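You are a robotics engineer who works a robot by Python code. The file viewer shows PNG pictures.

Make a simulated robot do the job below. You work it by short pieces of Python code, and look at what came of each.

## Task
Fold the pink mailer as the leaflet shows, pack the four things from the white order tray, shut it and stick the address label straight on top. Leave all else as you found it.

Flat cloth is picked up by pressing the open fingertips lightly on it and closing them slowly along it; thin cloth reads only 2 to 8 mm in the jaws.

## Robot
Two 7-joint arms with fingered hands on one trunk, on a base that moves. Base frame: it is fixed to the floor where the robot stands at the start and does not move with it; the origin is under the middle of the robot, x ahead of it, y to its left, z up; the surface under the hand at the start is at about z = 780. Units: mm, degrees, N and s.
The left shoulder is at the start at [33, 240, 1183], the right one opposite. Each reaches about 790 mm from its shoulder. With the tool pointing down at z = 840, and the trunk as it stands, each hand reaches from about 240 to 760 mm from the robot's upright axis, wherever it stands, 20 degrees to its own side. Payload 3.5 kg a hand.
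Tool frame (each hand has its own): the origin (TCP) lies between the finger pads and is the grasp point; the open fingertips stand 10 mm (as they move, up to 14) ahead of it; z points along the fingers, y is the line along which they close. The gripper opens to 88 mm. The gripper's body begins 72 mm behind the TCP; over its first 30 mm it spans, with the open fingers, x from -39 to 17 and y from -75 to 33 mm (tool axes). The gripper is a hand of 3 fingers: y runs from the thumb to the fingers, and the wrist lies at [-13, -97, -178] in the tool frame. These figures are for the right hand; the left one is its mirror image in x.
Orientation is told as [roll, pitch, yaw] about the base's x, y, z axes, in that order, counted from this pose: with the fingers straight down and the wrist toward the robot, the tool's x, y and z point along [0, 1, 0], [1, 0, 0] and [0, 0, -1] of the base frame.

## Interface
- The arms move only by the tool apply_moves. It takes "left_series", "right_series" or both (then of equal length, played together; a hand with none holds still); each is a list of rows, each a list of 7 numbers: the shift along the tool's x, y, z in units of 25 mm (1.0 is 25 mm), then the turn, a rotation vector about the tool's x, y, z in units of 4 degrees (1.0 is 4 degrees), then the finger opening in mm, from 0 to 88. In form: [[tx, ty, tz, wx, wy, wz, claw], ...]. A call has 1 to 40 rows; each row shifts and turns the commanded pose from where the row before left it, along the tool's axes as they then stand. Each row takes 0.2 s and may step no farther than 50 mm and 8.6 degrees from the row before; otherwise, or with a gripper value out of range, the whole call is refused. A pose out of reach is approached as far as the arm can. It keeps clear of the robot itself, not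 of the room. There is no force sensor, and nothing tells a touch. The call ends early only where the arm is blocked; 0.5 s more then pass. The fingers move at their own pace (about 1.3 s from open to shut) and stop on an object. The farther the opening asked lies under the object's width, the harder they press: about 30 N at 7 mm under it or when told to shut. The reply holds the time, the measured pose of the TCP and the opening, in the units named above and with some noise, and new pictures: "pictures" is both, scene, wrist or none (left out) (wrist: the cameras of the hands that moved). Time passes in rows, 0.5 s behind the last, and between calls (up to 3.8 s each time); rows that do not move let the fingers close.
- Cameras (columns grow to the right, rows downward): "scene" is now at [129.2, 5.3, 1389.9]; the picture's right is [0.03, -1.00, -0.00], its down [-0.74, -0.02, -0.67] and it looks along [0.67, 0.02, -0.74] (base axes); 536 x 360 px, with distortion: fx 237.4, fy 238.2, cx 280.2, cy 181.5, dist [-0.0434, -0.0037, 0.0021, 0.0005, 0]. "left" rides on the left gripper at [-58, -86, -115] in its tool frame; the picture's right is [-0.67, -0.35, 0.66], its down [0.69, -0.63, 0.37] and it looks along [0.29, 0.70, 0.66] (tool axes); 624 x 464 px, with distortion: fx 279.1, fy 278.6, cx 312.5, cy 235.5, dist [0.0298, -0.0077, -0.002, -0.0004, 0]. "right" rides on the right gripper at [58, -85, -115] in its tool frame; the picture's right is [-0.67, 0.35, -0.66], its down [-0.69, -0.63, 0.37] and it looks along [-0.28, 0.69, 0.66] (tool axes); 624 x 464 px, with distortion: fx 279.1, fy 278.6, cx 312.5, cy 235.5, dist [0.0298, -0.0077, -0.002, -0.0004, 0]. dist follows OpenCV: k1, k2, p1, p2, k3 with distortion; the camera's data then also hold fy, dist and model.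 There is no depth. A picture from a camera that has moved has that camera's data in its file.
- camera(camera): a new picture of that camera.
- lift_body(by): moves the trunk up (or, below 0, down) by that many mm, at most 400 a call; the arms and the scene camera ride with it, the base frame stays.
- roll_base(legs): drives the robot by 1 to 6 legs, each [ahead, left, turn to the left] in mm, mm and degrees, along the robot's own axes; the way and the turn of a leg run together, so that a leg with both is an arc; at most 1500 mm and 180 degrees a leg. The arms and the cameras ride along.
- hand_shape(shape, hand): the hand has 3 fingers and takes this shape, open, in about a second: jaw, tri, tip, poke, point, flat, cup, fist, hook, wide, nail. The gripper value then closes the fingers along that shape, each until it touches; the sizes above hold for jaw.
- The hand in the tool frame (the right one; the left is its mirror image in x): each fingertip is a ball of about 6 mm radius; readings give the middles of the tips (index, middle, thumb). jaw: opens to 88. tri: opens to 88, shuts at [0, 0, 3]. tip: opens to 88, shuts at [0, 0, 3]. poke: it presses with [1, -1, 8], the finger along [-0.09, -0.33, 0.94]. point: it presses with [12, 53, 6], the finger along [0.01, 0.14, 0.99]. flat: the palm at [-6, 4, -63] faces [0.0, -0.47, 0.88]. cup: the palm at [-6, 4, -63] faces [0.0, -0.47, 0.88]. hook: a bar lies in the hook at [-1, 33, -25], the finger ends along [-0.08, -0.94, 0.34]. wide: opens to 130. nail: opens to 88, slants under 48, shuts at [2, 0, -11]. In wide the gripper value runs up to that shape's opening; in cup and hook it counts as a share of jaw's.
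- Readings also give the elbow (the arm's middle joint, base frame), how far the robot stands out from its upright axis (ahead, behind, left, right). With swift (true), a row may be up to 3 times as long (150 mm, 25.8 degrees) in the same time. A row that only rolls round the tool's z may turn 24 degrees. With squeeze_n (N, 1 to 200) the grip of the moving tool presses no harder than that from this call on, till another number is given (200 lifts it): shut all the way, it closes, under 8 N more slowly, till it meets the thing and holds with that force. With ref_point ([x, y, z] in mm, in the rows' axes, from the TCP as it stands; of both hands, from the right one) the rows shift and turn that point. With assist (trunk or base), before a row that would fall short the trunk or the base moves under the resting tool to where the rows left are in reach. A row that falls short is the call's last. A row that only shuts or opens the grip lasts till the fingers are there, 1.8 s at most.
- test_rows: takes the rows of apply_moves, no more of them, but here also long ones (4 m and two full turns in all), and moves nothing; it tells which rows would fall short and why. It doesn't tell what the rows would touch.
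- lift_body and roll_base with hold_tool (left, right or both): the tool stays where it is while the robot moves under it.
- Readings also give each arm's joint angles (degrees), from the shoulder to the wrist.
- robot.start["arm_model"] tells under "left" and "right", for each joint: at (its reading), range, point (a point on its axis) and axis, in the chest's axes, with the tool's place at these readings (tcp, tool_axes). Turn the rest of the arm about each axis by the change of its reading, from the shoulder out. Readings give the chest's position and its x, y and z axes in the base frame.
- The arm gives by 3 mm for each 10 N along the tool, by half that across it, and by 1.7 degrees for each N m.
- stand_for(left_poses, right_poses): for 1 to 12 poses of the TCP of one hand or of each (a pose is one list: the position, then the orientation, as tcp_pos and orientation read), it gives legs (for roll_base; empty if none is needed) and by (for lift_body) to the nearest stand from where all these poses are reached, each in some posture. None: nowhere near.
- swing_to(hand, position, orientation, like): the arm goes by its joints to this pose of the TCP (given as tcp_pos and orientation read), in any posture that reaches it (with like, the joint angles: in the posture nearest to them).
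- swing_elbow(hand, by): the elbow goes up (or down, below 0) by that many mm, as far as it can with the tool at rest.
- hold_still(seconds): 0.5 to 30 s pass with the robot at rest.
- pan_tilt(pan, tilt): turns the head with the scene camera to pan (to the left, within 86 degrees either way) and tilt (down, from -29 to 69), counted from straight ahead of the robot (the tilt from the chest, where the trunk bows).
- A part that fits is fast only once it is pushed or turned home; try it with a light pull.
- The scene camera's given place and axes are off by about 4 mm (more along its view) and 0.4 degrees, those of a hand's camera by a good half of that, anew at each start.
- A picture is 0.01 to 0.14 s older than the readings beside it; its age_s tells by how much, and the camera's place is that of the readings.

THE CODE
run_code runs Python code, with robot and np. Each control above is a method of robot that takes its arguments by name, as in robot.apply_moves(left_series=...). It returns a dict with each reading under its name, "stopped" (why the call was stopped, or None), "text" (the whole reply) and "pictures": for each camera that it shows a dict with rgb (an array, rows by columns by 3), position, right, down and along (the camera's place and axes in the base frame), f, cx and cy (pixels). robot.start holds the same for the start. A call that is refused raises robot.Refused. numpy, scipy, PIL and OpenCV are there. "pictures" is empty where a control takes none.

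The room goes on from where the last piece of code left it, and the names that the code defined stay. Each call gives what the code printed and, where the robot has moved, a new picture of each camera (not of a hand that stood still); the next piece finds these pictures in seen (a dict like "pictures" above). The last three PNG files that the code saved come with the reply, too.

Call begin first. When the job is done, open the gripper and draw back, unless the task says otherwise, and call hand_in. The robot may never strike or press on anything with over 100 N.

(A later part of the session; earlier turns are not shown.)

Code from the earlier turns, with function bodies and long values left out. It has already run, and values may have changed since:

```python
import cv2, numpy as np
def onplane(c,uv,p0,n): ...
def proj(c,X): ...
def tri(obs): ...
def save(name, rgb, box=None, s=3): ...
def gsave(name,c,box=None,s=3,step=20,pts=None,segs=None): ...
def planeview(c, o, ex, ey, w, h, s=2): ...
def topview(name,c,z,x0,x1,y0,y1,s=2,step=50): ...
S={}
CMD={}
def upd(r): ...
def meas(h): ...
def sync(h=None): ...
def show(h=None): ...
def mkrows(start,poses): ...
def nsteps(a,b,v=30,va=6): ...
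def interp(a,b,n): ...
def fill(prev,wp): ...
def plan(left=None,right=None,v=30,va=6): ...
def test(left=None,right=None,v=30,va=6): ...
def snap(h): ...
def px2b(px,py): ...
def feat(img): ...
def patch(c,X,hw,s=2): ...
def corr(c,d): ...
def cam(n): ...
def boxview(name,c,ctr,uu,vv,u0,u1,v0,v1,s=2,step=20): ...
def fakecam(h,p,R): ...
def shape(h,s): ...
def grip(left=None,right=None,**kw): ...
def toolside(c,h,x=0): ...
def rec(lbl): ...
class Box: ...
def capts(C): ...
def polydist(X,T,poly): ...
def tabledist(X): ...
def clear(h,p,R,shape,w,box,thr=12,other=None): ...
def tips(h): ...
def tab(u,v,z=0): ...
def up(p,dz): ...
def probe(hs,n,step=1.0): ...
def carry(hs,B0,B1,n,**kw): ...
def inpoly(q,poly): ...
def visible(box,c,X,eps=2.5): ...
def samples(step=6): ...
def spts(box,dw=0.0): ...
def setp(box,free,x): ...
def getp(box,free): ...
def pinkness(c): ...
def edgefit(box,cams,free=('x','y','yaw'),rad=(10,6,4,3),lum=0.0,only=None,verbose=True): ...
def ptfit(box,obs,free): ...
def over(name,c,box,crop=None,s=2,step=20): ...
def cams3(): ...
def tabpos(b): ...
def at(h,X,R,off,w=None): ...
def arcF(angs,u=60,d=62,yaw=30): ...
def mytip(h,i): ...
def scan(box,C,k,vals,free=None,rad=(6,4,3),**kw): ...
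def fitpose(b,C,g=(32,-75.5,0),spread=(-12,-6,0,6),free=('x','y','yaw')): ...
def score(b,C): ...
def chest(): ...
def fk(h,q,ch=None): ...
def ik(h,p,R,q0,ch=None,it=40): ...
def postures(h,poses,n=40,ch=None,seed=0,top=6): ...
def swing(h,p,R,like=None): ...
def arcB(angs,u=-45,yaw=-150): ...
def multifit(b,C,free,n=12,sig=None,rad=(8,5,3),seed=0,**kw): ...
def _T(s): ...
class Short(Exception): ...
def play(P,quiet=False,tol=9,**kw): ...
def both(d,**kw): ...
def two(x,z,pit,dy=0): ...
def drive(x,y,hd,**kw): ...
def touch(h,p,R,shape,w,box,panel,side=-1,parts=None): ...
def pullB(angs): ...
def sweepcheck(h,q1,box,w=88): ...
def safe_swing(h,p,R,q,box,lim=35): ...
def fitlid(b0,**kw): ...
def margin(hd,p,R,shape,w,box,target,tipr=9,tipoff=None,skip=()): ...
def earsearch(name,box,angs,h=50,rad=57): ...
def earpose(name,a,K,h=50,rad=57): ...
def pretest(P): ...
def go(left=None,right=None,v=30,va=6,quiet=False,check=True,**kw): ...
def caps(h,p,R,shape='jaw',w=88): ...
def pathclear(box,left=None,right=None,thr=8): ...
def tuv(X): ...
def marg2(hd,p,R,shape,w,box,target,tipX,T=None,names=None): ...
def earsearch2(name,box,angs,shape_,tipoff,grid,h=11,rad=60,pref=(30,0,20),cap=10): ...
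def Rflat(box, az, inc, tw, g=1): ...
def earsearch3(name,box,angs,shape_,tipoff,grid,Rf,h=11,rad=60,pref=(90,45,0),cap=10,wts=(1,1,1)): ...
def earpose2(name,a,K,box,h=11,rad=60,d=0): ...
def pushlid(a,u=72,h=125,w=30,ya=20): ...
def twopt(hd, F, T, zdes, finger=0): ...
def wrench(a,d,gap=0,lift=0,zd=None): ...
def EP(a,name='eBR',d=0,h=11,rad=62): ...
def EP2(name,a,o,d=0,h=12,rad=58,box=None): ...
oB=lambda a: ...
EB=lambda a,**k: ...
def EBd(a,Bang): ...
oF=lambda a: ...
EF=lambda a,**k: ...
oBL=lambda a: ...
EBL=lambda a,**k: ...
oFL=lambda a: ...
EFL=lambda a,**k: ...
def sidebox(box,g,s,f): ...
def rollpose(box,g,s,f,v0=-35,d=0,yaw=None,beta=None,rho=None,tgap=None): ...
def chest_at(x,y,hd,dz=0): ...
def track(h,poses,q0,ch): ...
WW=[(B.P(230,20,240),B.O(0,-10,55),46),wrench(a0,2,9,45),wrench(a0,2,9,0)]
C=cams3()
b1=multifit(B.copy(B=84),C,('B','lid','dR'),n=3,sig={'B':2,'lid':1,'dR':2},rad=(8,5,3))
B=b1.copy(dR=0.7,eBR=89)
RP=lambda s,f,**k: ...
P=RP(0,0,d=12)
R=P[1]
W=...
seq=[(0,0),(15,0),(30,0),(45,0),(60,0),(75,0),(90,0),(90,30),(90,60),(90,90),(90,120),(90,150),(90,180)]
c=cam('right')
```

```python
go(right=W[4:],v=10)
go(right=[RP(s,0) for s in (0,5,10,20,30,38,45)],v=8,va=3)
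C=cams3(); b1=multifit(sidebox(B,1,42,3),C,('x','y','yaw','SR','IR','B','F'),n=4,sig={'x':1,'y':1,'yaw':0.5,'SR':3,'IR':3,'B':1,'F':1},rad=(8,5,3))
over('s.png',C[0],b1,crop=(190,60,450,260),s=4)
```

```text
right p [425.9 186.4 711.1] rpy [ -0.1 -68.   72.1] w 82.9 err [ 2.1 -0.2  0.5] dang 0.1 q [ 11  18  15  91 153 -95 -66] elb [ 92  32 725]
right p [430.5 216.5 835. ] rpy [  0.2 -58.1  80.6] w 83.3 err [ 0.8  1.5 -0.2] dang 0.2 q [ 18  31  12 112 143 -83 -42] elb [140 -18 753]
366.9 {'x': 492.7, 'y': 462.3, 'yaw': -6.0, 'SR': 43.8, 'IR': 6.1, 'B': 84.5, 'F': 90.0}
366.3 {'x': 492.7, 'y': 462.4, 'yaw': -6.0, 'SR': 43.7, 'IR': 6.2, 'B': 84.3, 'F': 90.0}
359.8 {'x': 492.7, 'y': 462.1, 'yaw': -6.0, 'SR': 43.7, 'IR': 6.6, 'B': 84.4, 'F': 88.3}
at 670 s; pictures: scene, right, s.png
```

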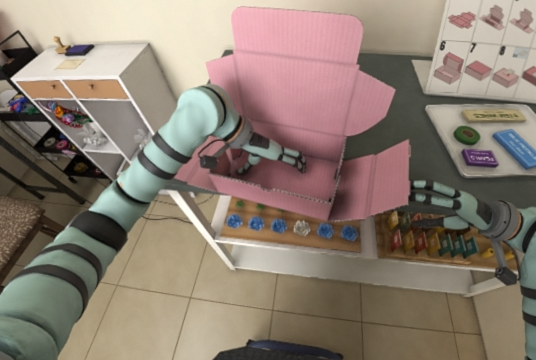

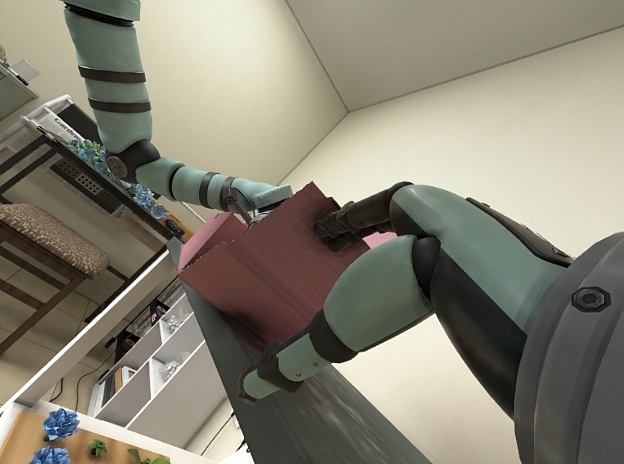

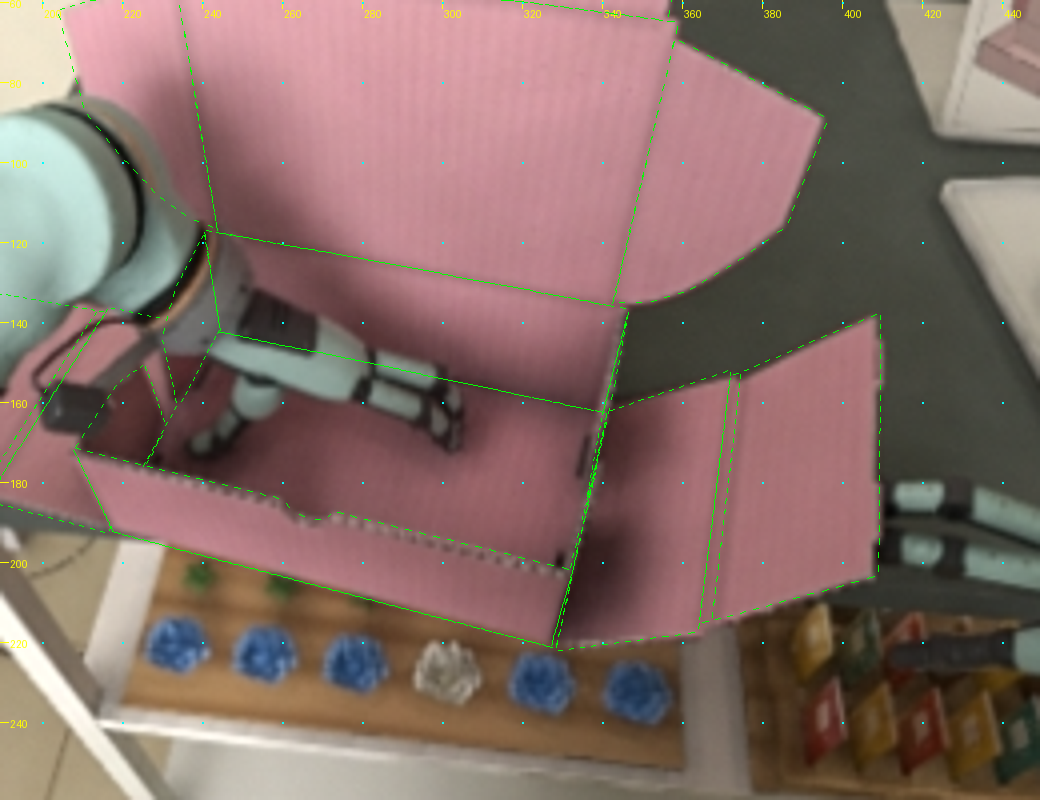

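```python
print(S['right_fingertips'],S['right_width'])
B.x,B.y,B.yaw=b1.x,b1.y,b1.yaw
go(right=[RP(s,0) for s in (52,60,68,76,83,90)],v=8,va=3)
C=cams3(); b1=multifit(sidebox(B,1,87,8),C,('x','y','yaw','SR','IR','B'),n=4,sig={'x':1,'y':1,'yaw':0.5,'SR':3,'IR':3,'B':1},rad=(8,5,3))
over('a.png',C[0],b1,crop=(190,40,450,240),s=4)
go(right=[RP(90,f) for f in (8,16,24,32,40)],v=6,va=3)
C=cams3(); b1=multifit(sidebox(B,1,91,38),C,('x','y','yaw','SR','IR','B'),n=4,sig={'x':1,'y':1,'yaw':0.5,'SR':3,'IR':3,'B':1},rad=(8,5,3))
over('s.png',C[0],b1,crop=(190,40,450,240),s=4); over('l.png',C[1],b1,s=1.5); print(S['right_fingertips'],S['right_width'])
```

```text
[[4.6, 49.0, 2.3], [-9.8, 49.5, 2.9], [0.0, -50.2, 1.2]] 83.3
right p [439.1 304.8 886.2] rpy [ -0.2 -47.8  84.3] w 81.2 err [ 0.2  0.8 -0. ] dang 0.3 q [ 33  36  -1 120 123 -72 -23] elb [221 -20 779]
434.2 {'x': 494.4, 'y': 460.6, 'yaw': -6.0, 'SR': 88.9, 'IR': 0.2, 'B': 85.3}
434.0 {'x': 494.4, 'y': 460.6, 'yaw': -6.0, 'SR': 88.9, 'IR': 0.2, 'B': 85.2}
429.9 {'x': 493.9, 'y': 460.6, 'yaw': -5.8, 'SR': 88.9, 'IR': 0.3, 'B': 85.1}
right p [441.8 337.9 882. ] rpy [ -0.1 -39.3  84. ] w 80.3 err [-0.9 -1.7  0.2] dang 0.2 q [ 41  38 -10 121 112 -72 -12] elb [260 -11 801]
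398.6 {'x': 493.4, 'y': 461.5, 'yaw': -6.1, 'SR': 88.6, 'IR': 22.1, 'B': 84.3}
398.0 {'x': 493.3, 'y': 461.5, 'yaw': -6.0, 'SR': 88.6, 'IR': 22.2, 'B': 84.3}
398.0 {'x': 493.3, 'y': 461.5, 'yaw': -6.0, 'SR': 88.6, 'IR': 22.2, 'B': 84.3}
[[5.5, 47.1, 3.7], [-9.3, 48.3, 3.5], [0.0, -48.2, 2.2]] 80.3
at 677 s; pictures: scene, right, a.png, s.png, l.png
```

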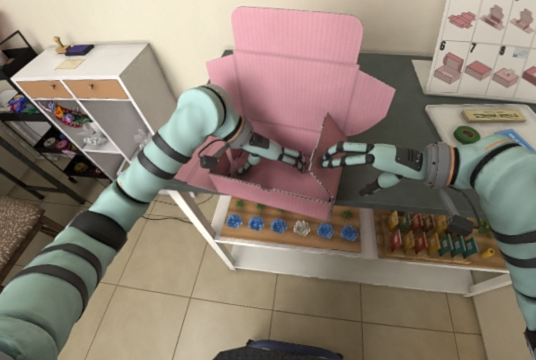

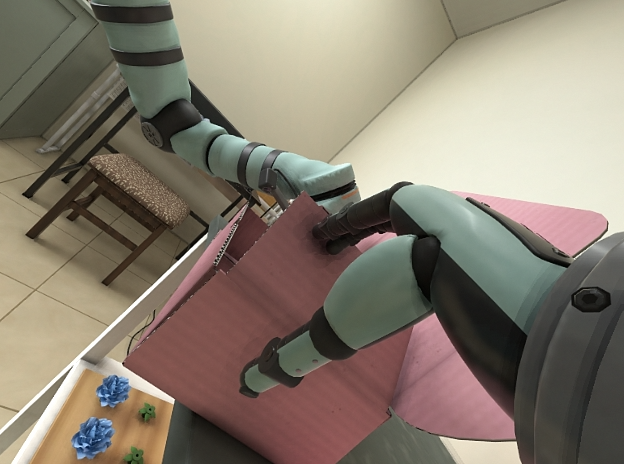

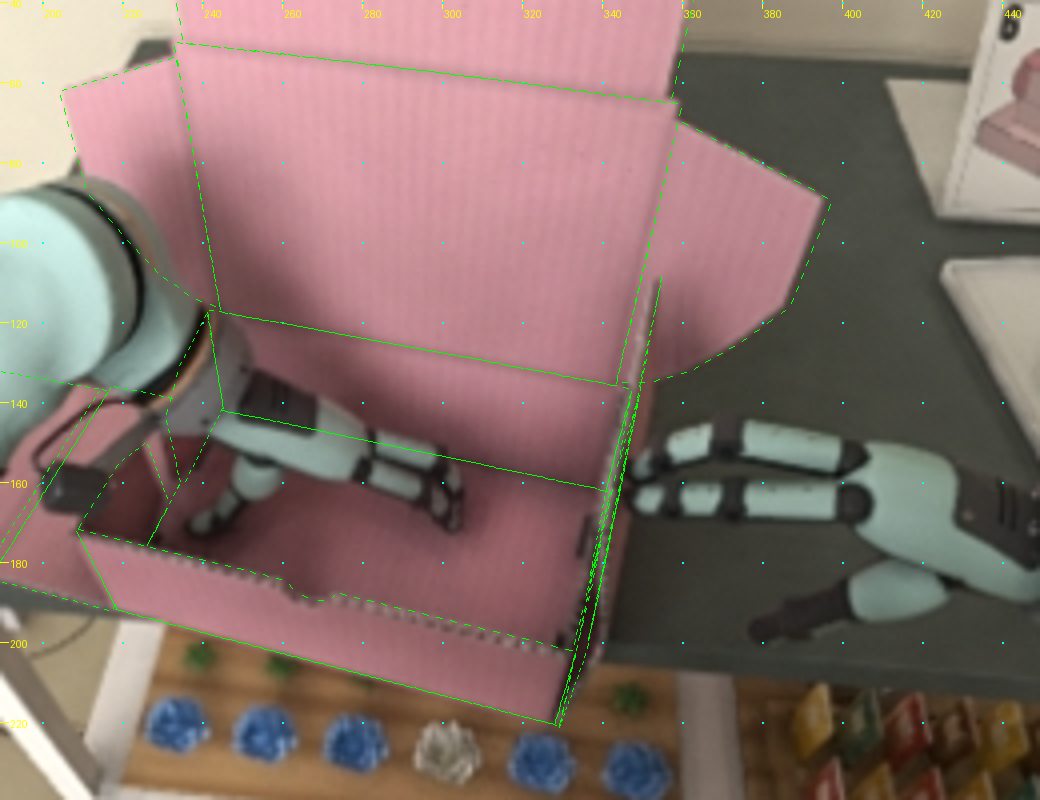

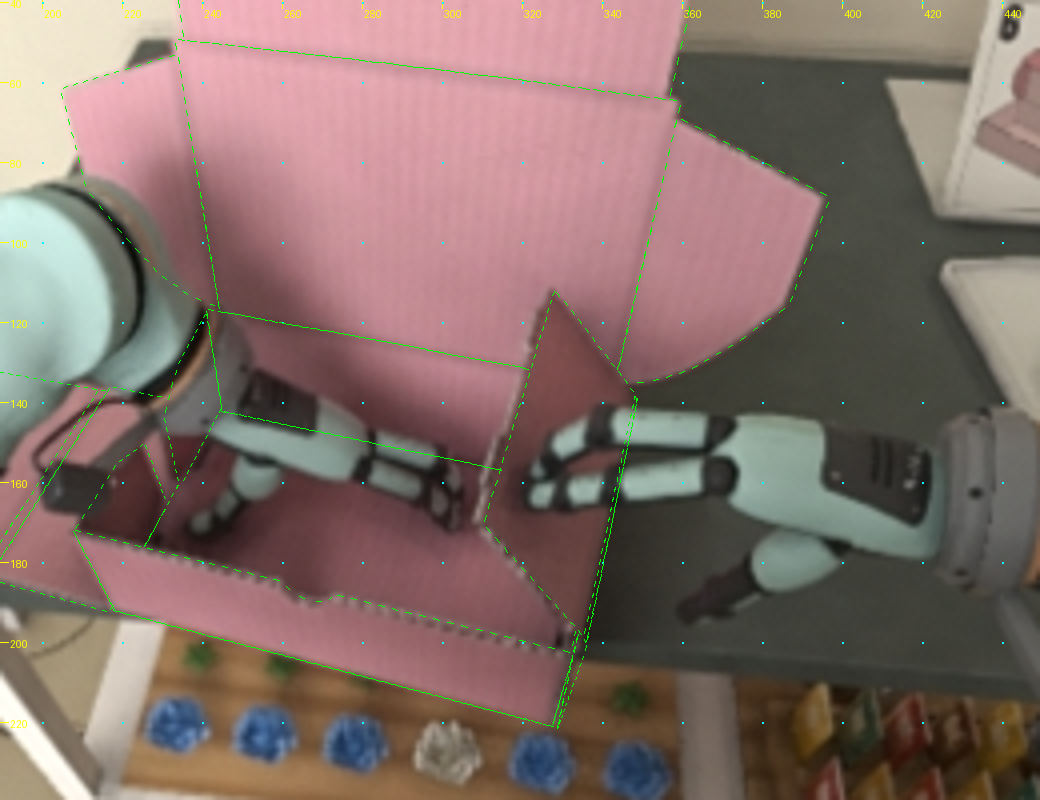

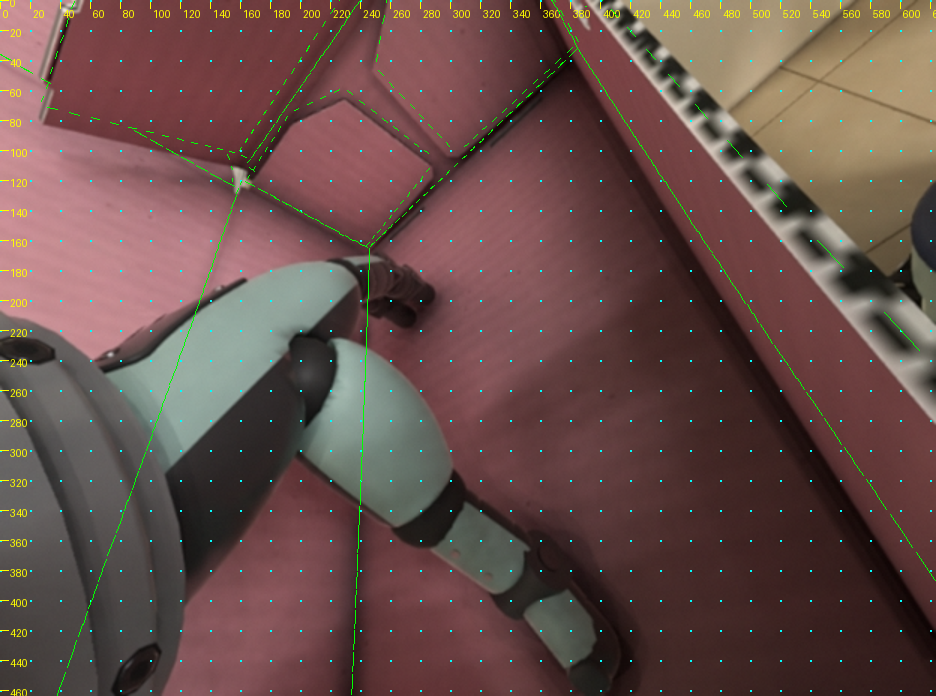

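```python
go(right=[RP(90,f) for f in (50,60,70,80,90)],v=8,va=4)
C=cams3(); b1=multifit(sidebox(B,1,90,90),C,('SR','IR','B'),n=3,sig={'SR':2,'IR':3,'B':1},rad=(8,5,3))
over('a.png',C[0],b1,crop=(190,60,450,240),s=4); print(tips('right'),[np.round(B.inv(t),1) for t in tips('right')])
go(right=[RP(90,f) for f in (100,110,120,130)],v=8,va=4)
C=cams3(); b1=multifit(sidebox(B,1,90,130),C,('SR','IR','B'),n=3,sig={'SR':2,'IR':3,'B':1},rad=(8,5,3))
over('s.png',C[0],b1,crop=(190,60,450,240),s=4); save('l.png',C[1]['rgb'],(0,0,420,260),2.5); print([np.round(B.inv(t),1) for t in tips('right')])
```

```text
right p [446.2 362.3 857.3] rpy [  0.2 -24.9  83.8] w 30.5 err [ 0.6 -5.   0.8] dang 0.2 q [ 52  40 -21 119 104 -77   2] elb [304  -5 834]
384.4 {'SR': 89.3, 'IR': 57.9, 'B': 83.4}
384.0 {'SR': 89.3, 'IR': 57.9, 'B': 83.5}
382.5 {'SR': 89.3, 'IR': 55.6, 'B': 83.4}
[[443.8 380.3 862.2]
 [457.3 380.7 862.5]
 [444.8 345.5 847.1]] [array([ 86.6, -40.1,  80.5]), array([ 84.8, -26.7,  80.8]), array([121.1, -35.5,  65.4])]
right p [445.6 363.8 833.8] rpy [ -0.1 -11.9  83.9] w 43.3 err [ 0.3 -1.   0.9] dang 0.3 q [ 59  42 -29 118 102 -85  11] elb [329   3 862]
357.8 {'SR': 89.8, 'IR': 75.8, 'B': 83.7}
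357.4 {'SR': 89.7, 'IR': 75.8, 'B': 83.7}
354.9 {'SR': 89.4, 'IR': 67.0, 'B': 83.7}
[array([ 75.1, -41.7,  53.8]), array([ 75.2, -27.3,  53.3]), array([130.3, -37. ,  44.1])]
at 680 s; pictures: scene, right, a.png, s.png, l.png
```

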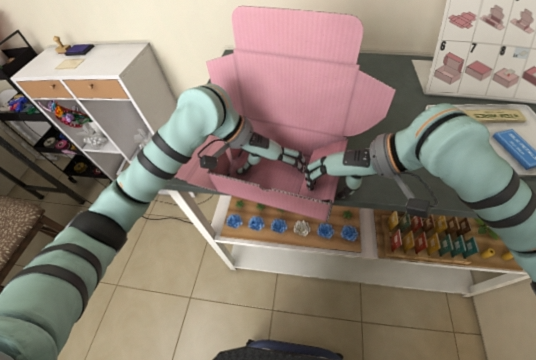

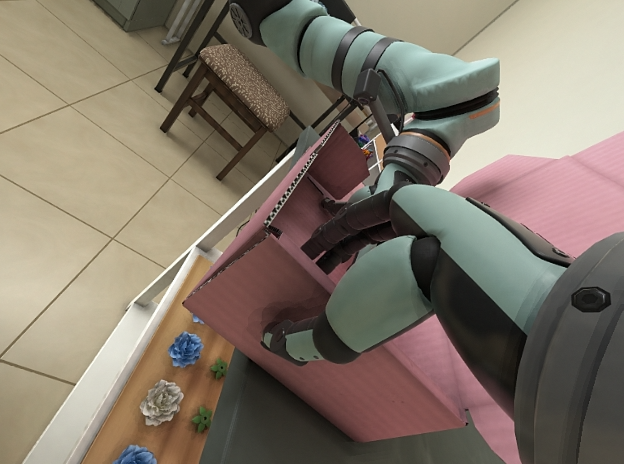

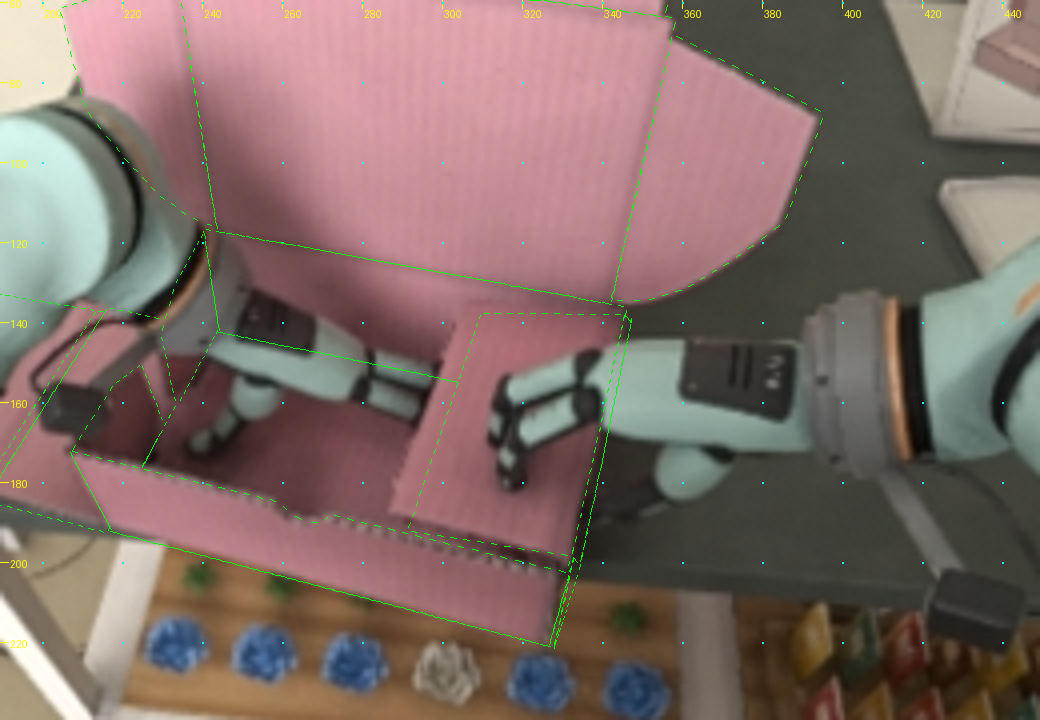

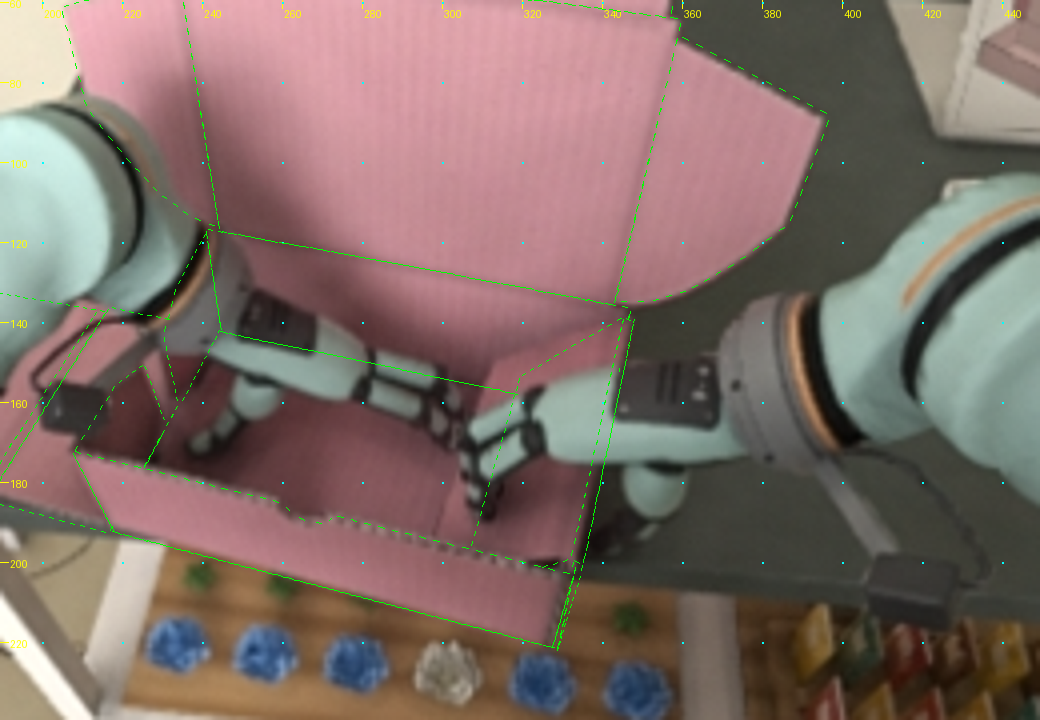

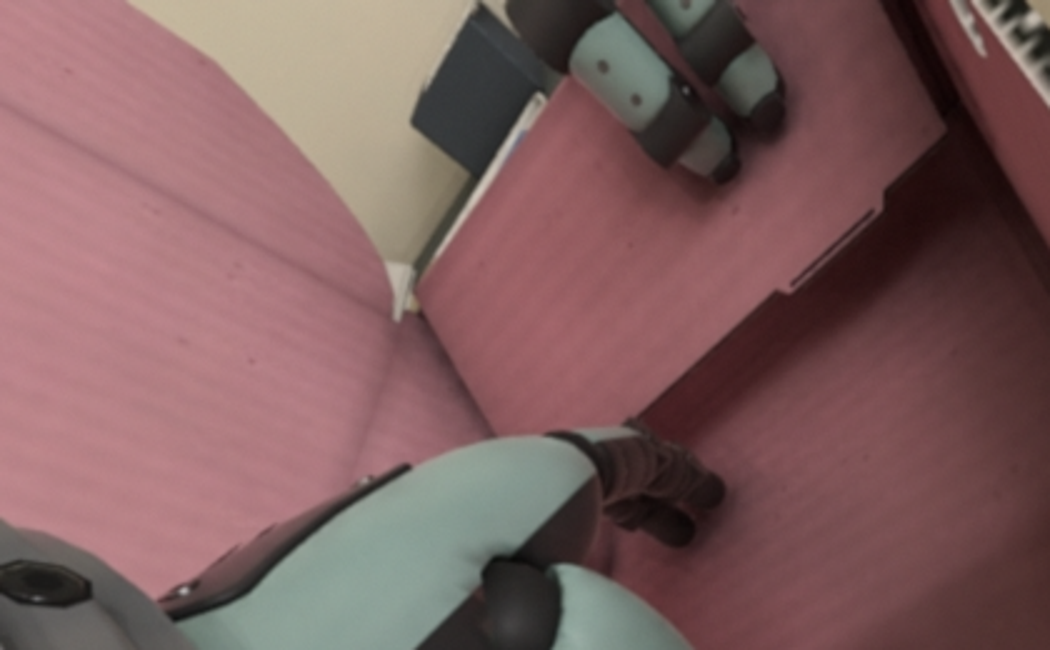

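```python
go(right=[RP(90,f) for f in (140,150,160)],v=8,va=4)
C=cams3(); print([np.round(B.inv(t),1) for t in tips('right')],CMD['right'][2])
b1=multifit(sidebox(B,1,90,160),C,('x','y','yaw','SR','B','F'),n=3,sig={'x':1,'y':1,'yaw':.5,'SR':2,'B':1,'F':1},rad=(6,4,3))
over('s.png',C[0],b1,crop=(260,110,390,240),s=7); save('l.png',C[1]['rgb'],(100,0,420,220),3)
```

```text
right p [444.4 355.8 820.6] rpy [ 0.1 -4.2 83.7] w 29.5 err [ 0.  -0.4 -0.6] dang 0.4 q [ 63  44 -34 116 103 -90  16] elb [340   5 876]
[array([ 90. , -41.5,  36.7]), array([ 90.4, -28. ,  38.4]), array([127.6, -37.1,  35.5])] 23.15322302755216
379.2 {'x': 493.9, 'y': 462.3, 'yaw': -6.6, 'SR': 89.0, 'B': 84.9, 'F': 88.3}
378.9 {'x': 493.8, 'y': 462.3, 'yaw': -6.7, 'SR': 89.1, 'B': 84.9, 'F': 88.3}
378.8 {'x': 493.8, 'y': 462.3, 'yaw': -6.6, 'SR': 89.1, 'B': 84.9, 'F': 88.3}
at 681 s; pictures: scene, right, s.png, l.png
```

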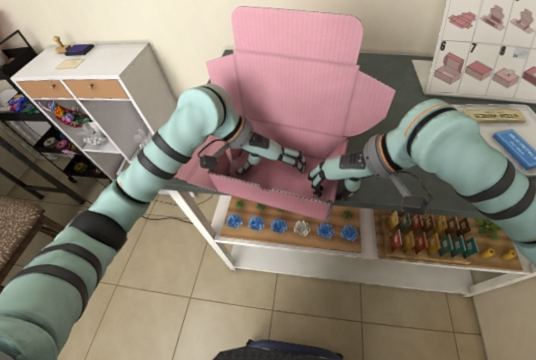

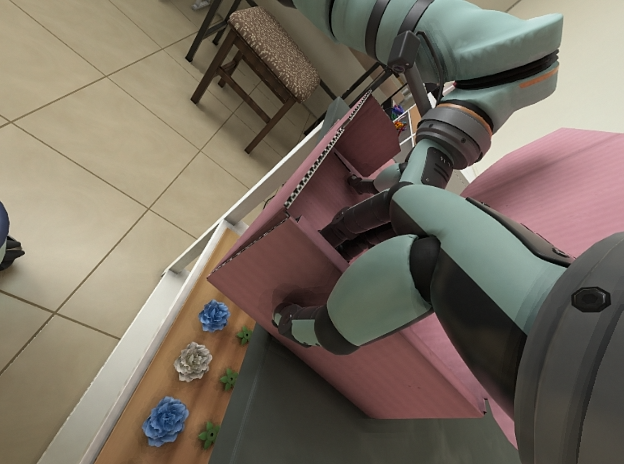

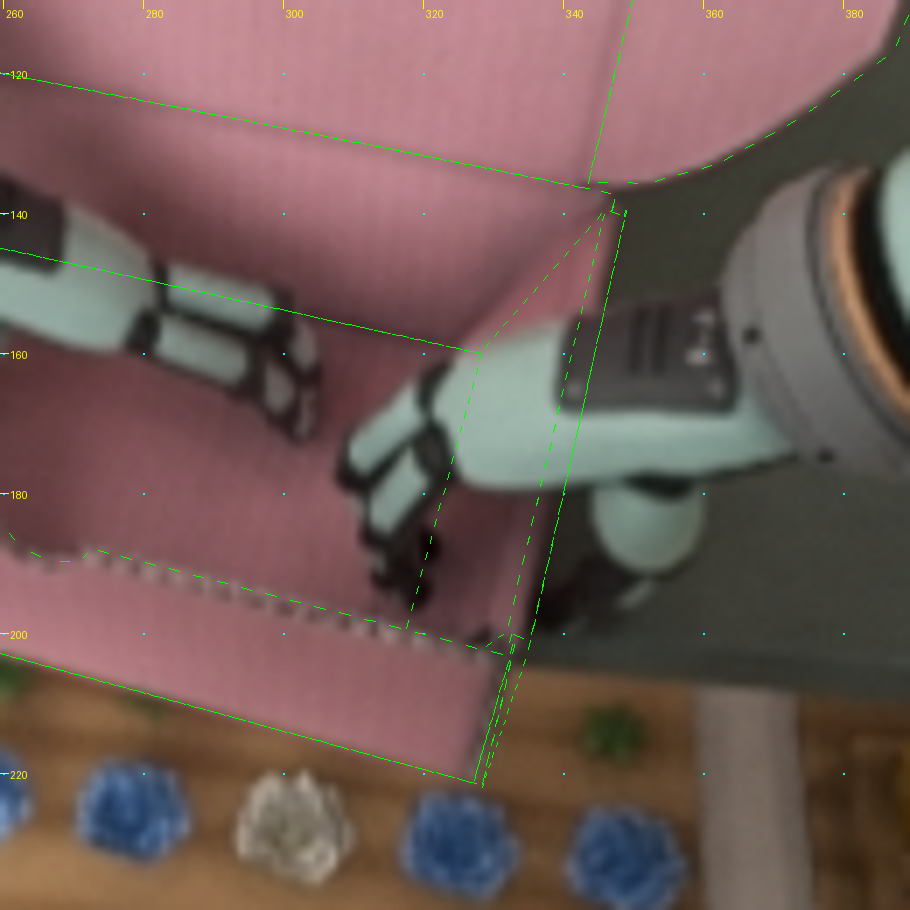

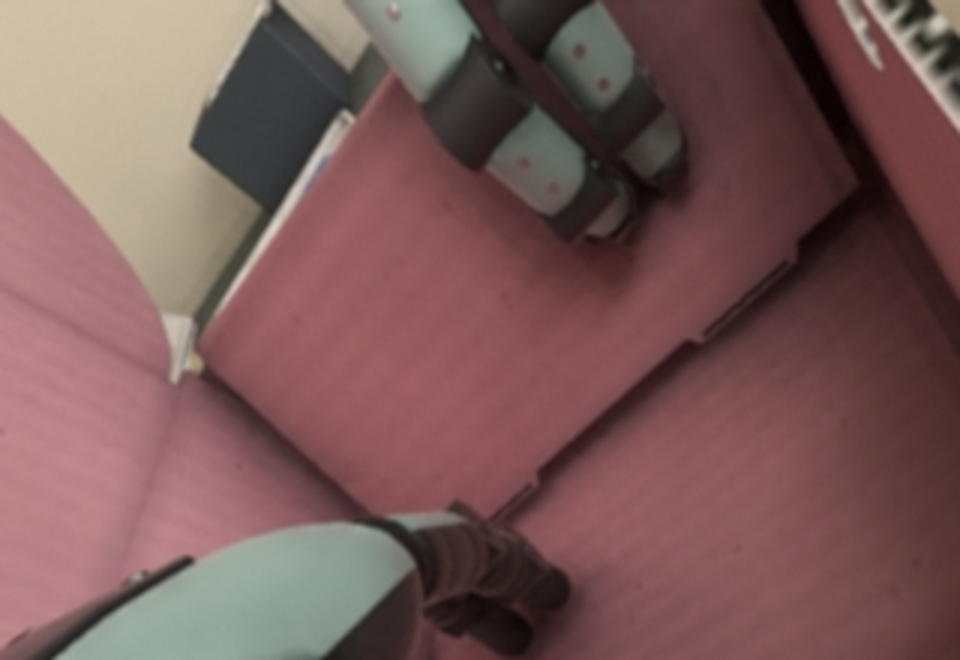

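```python
P=RP(90,180)
go(right=[RP(90,167),RP(90,174),P],v=6,va=3)
r=upd(robot.hold_still(seconds=0.7))
print([np.round(B.inv(t),1) for t in tips('right')],S['right_width'])
c=cam('left'); save('a.png',c['rgb'],(100,0,420,220),3)
grip(right=2)
r=upd(robot.hold_still(seconds=0.7))
print([np.round(B.inv(t),1) for t in tips('right')],S['right_width'])
c=cam('left'); save('l.png',c['rgb'],(100,0,420,220),3)
```

```text
right p [443.9 353.2 820.7] rpy [ 0.1 -0.3 83.9] w 20.5 err [0.2 4.  2.5] dang 0.3 q [ 66  44 -37 116 104 -92  19] elb [347   6 890]
[array([ 97. , -43.8,  35.8]), array([ 96.9, -26.7,  36.8]), array([125.2, -37.4,  38.4])] 19.1
[array([101.5, -41.2,  38. ]), array([100. , -28.5,  38. ]), array([126. , -38.9,  38. ])] 18.1
at 685 s; pictures: scene, right, a.png, l.png
```

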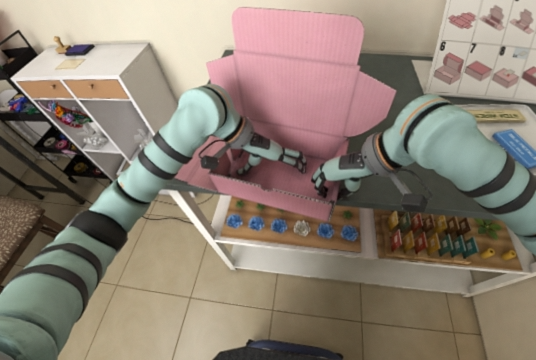

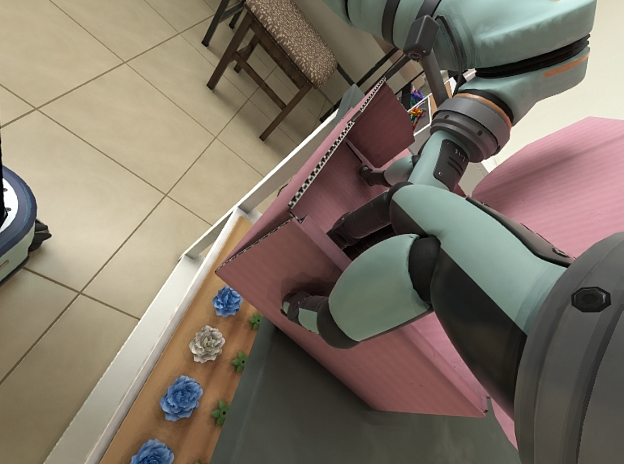

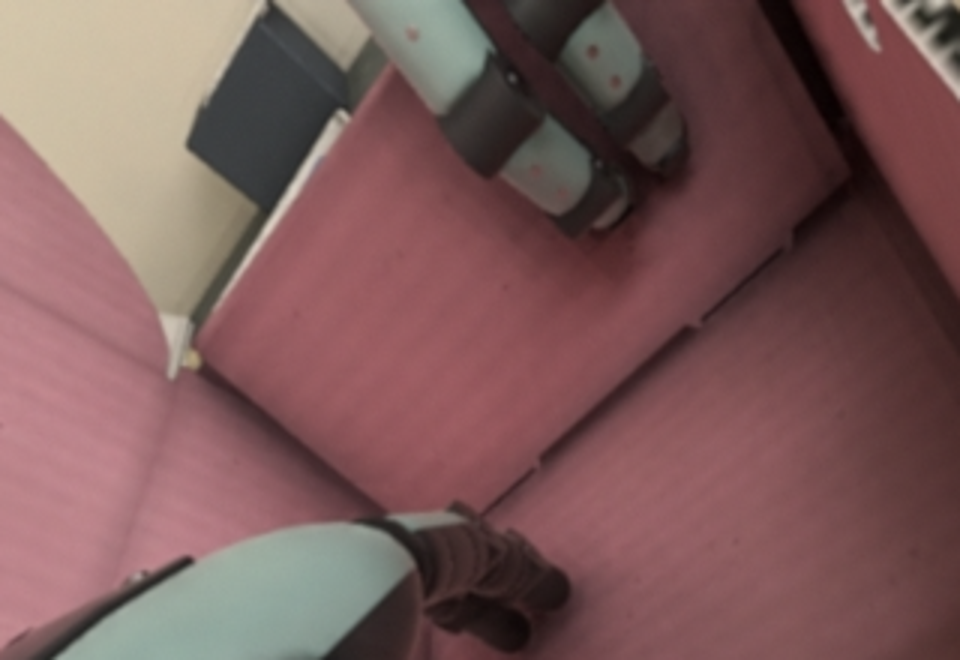

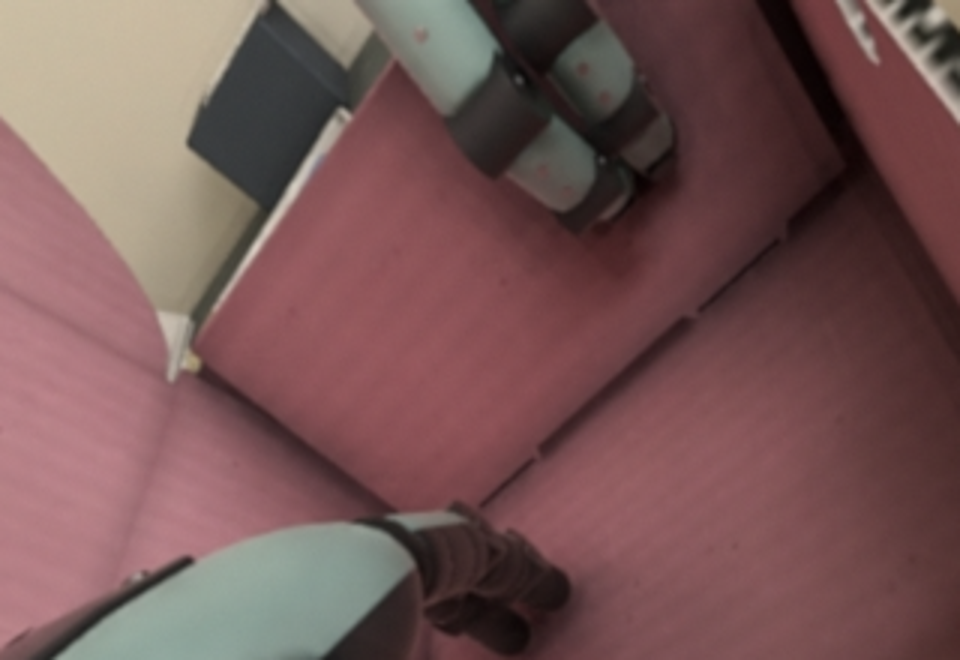

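```python
C=cams3(); show()
save('r.png',C[2]['rgb'],(200,150,460,380),4)
b1=multifit(sidebox(B,1,90,170),C,('x','y','yaw','SR','IR','B','F'),n=3,sig={'x':1,'y':1,'yaw':.5,'SR':2,'IR':2,'B':1,'F':1},rad=(5,4,3))
over('l.png',C[1],b1,crop=(100,0,420,220),s=3)
save('s.png',C[0]['rgb'],(270,120,390,230),8)
print(S['right_fingertips'])
```

```text
left p [503.8 487.3 775.6] rpy [  0.3  -0.9 -77.9] w 130.2 err [-2.  -3.   6.9] dang 1.0 q [  58   36  -24   98  106 -102   -2] elb [278 742 844]
right p [442.4 351.2 821.1] rpy [ 0.1 -0.2 84.2] w 18.1 err [-1.3  2.   2.9] dang 0.3 q [ 66  44 -37 116 105 -92  19] elb [347   6 890]
397.7 {'x': 492.5, 'y': 461.3, 'yaw': -6.3, 'SR': 88.2, 'IR': 75.4, 'B': 85.0, 'F': 89.5}
396.6 {'x': 492.6, 'y': 461.3, 'yaw': -6.3, 'SR': 88.2, 'IR': 85.3, 'B': 85.0, 'F': 89.4}
395.7 {'x': 492.6, 'y': 461.3, 'yaw': -6.3, 'SR': 88.2, 'IR': 85.2, 'B': 85.0, 'F': 88.3}
[[2.7, 14.2, 1.5], [-10.0, 15.7, 1.4], [0.5, -10.3, 1.4]]
at 687 s; pictures: r.png, l.png, s.png
```

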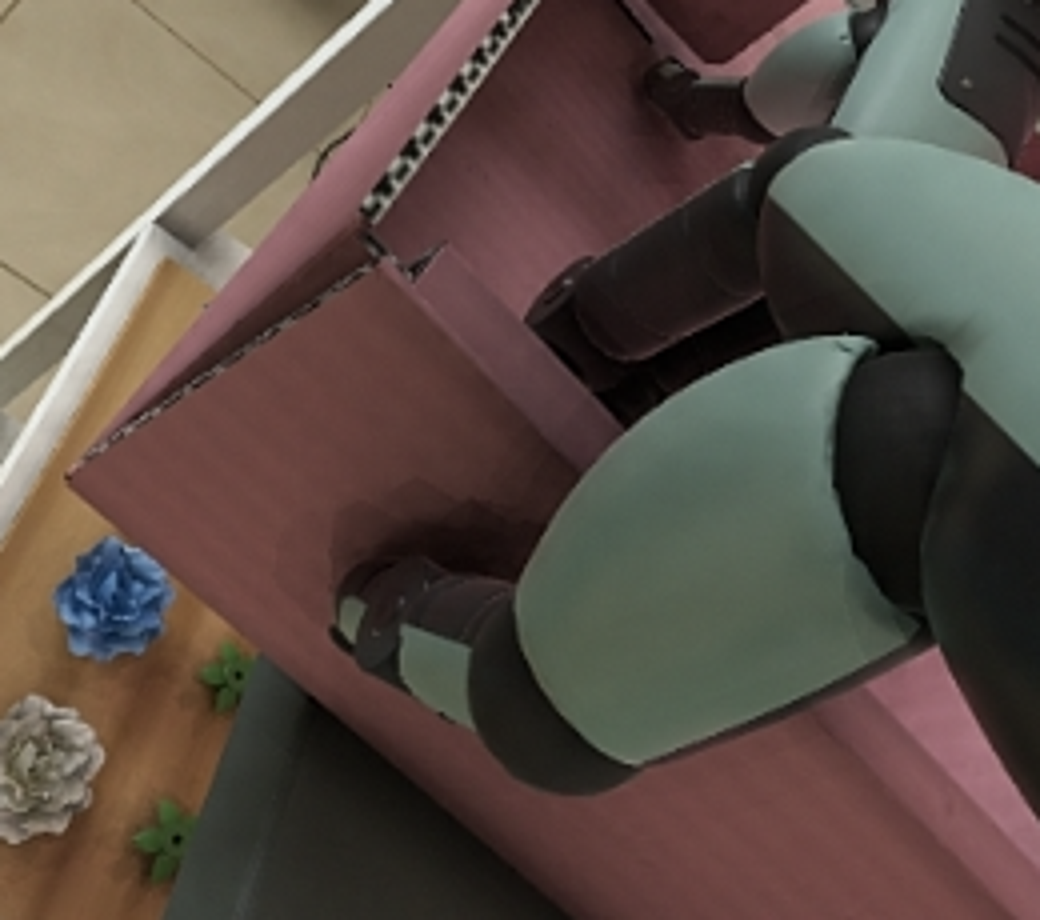

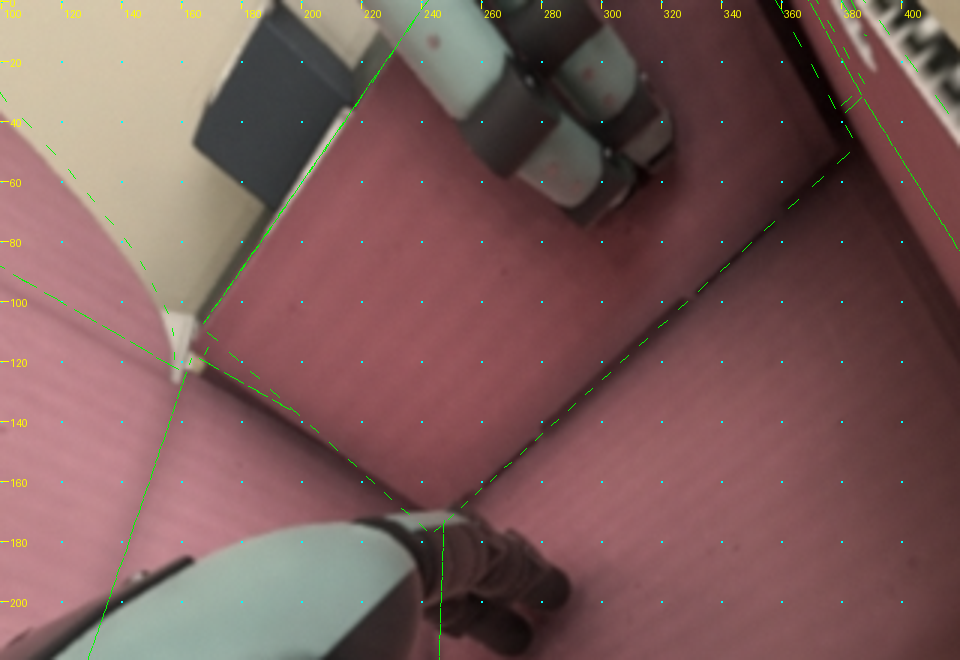

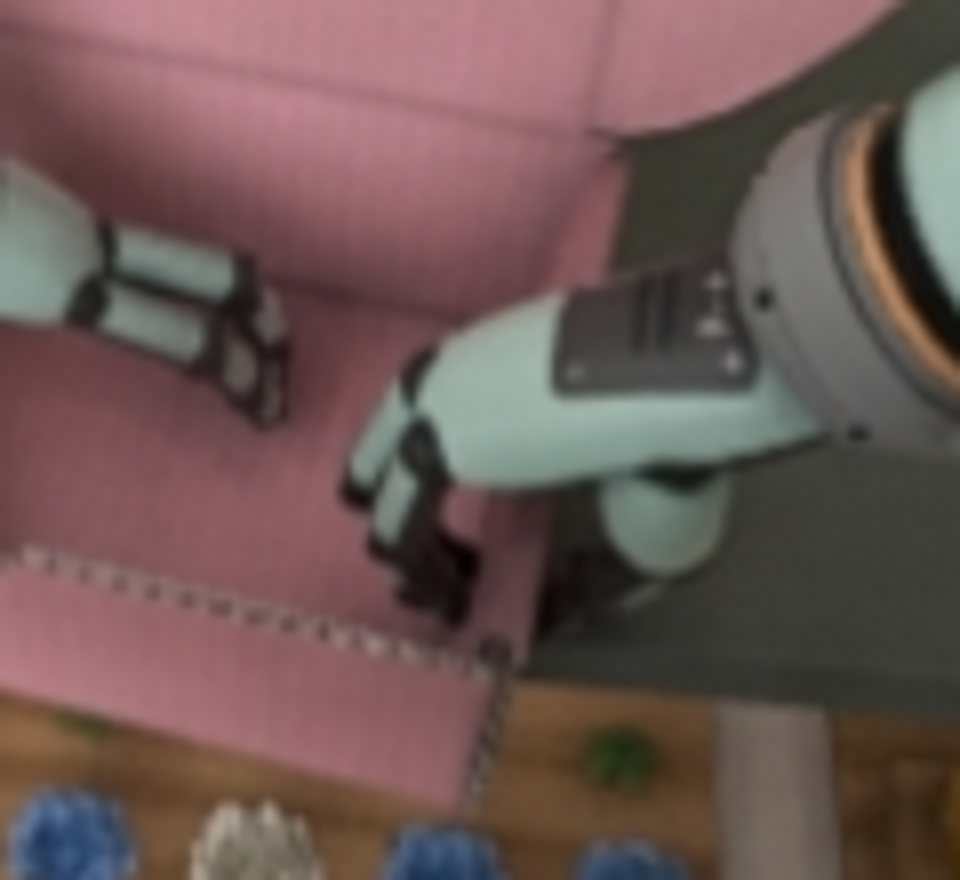

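```python
def rep(h='right'): print([np.round(B.inv(t),1) for t in tips(h)],S[h+'_width'],'err',np.round(B.M.T@(meas(h)[0]-CMD[h][0]),1))
B.x,B.y,B.yaw=492.9,461.5,-6.2
grip(right=0,squeeze_n=200); r=upd(robot.hold_still(seconds=1)); rep()
c=cam('left'); save('a.png',c['rgb'],(220,20,400,180),5)
go(right=[(CMD['right'][0]+B.M@np.array([4,0,0]),)],v=2,quiet=True); r=upd(robot.hold_still(seconds=0.7)); rep(); rep('left')
c=cam('left'); save('l.png',c['rgb'],(220,20,400,180),5)
```

```text
[array([108.3, -41.8,  35. ]), array([107.1, -28.9,  35.4]), array([123.3, -37.8,  36.7])] 10.6 err [-0.2 -0.8  0.9]
[array([107.1, -40.7,  35.1]), array([107.1, -28.2,  34.3]), array([122.9, -37.6,  36.6])] 10.7 err [-4.1  0.   0.1]
[array([41. , 26. ,  6.9]), array([37.3, 39.5,  7.3]), array([-95. , -14.3,   5.1])] 129.5 err [ 2.9 -1.5  7. ]
at 691 s; pictures: scene, right, a.png, l.png
```

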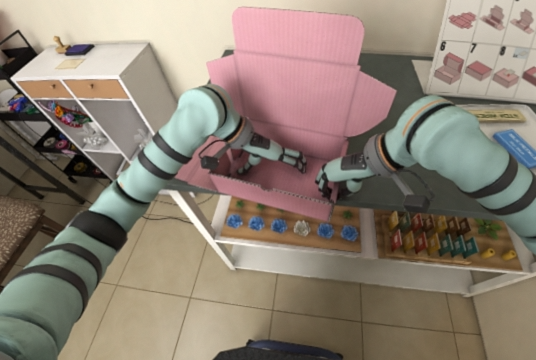

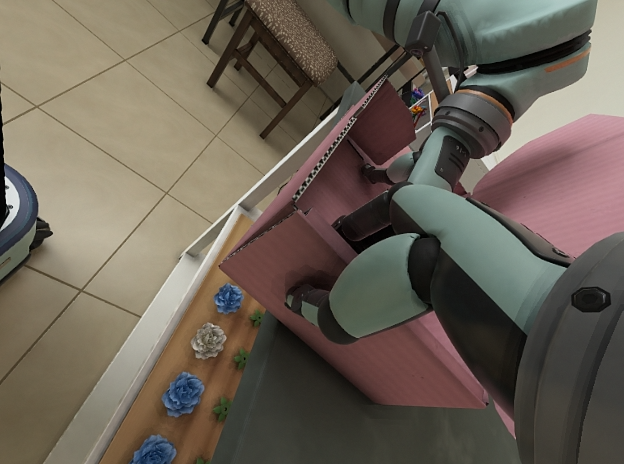

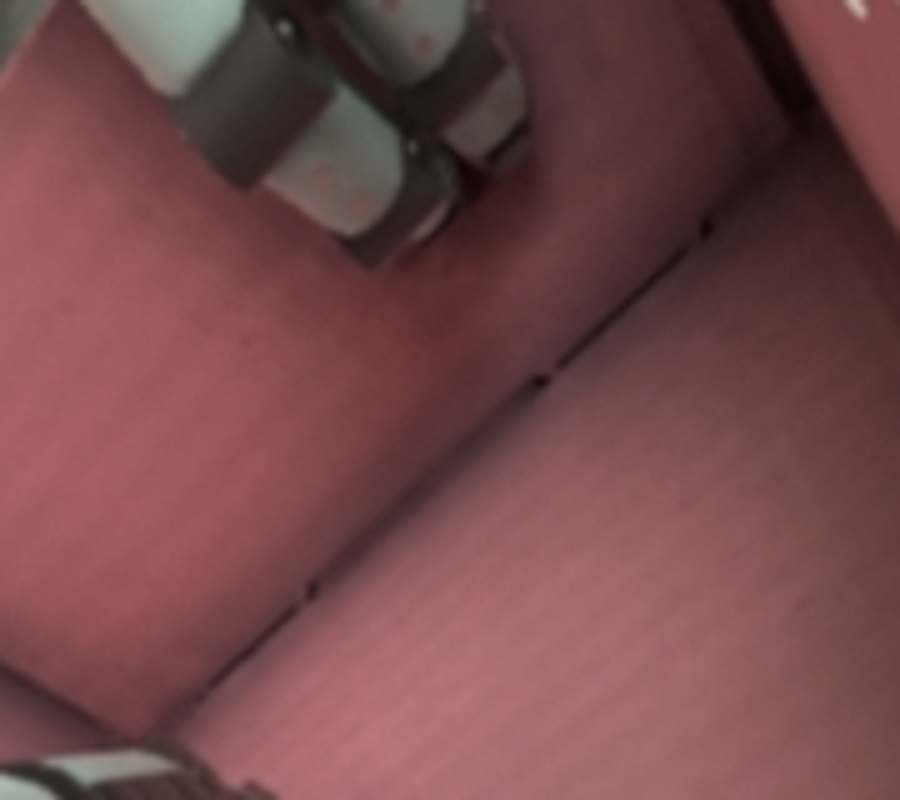

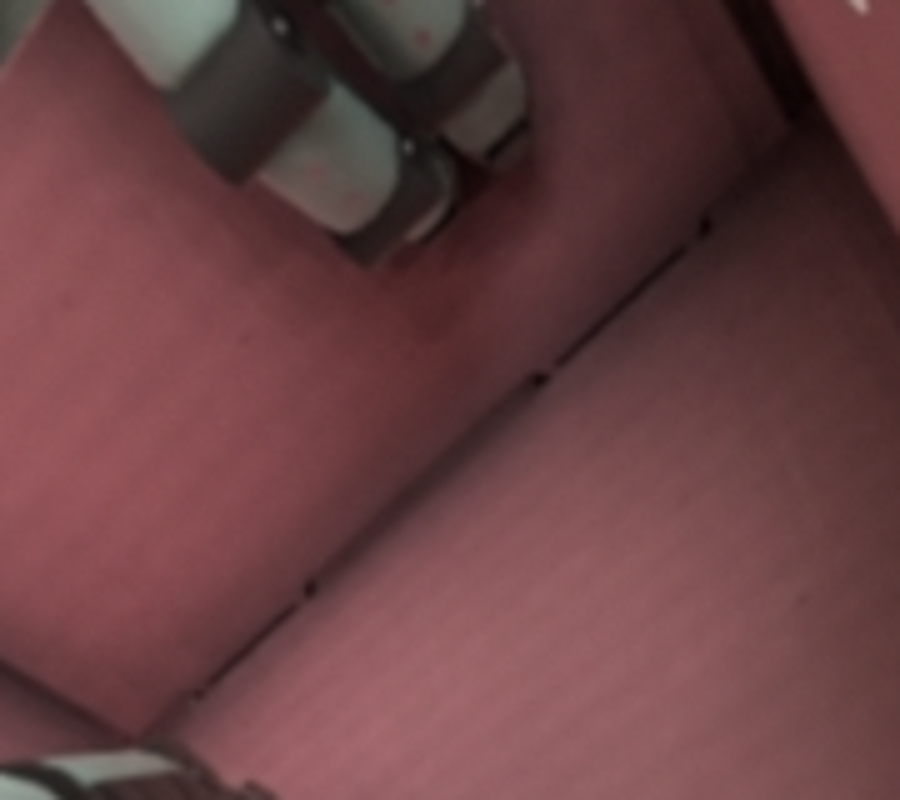

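```python
go(right=[(CMD['right'][0]+B.M@np.array([-3,0,0]),)],v=2,quiet=True)
grip(right=16); r=upd(robot.hold_still(seconds=0.5)); rep()
grip(right=32); r=upd(robot.hold_still(seconds=1)); rep()
c=cam('left'); save('l.png',c['rgb'],(130,0,420,200),3.5)
c=cam('right'); save('r.png',c['rgb'],(180,150,500,420),3)
```

```text
[array([106.4, -41.9,  34.1]), array([104.8, -27.5,  33.7]), array([125.4, -36.8,  35.5])] 15.6 err [-0.5 -0.5 -0.8]
[array([ 96.2, -42.9,  32. ]), array([ 95.5, -28.9,  33.4]), array([140.8, -37.4,  33.6])] 30.3 err [-0.2 -0.7 -0.8]
at 695 s; pictures: scene, right, l.png, r.png
```

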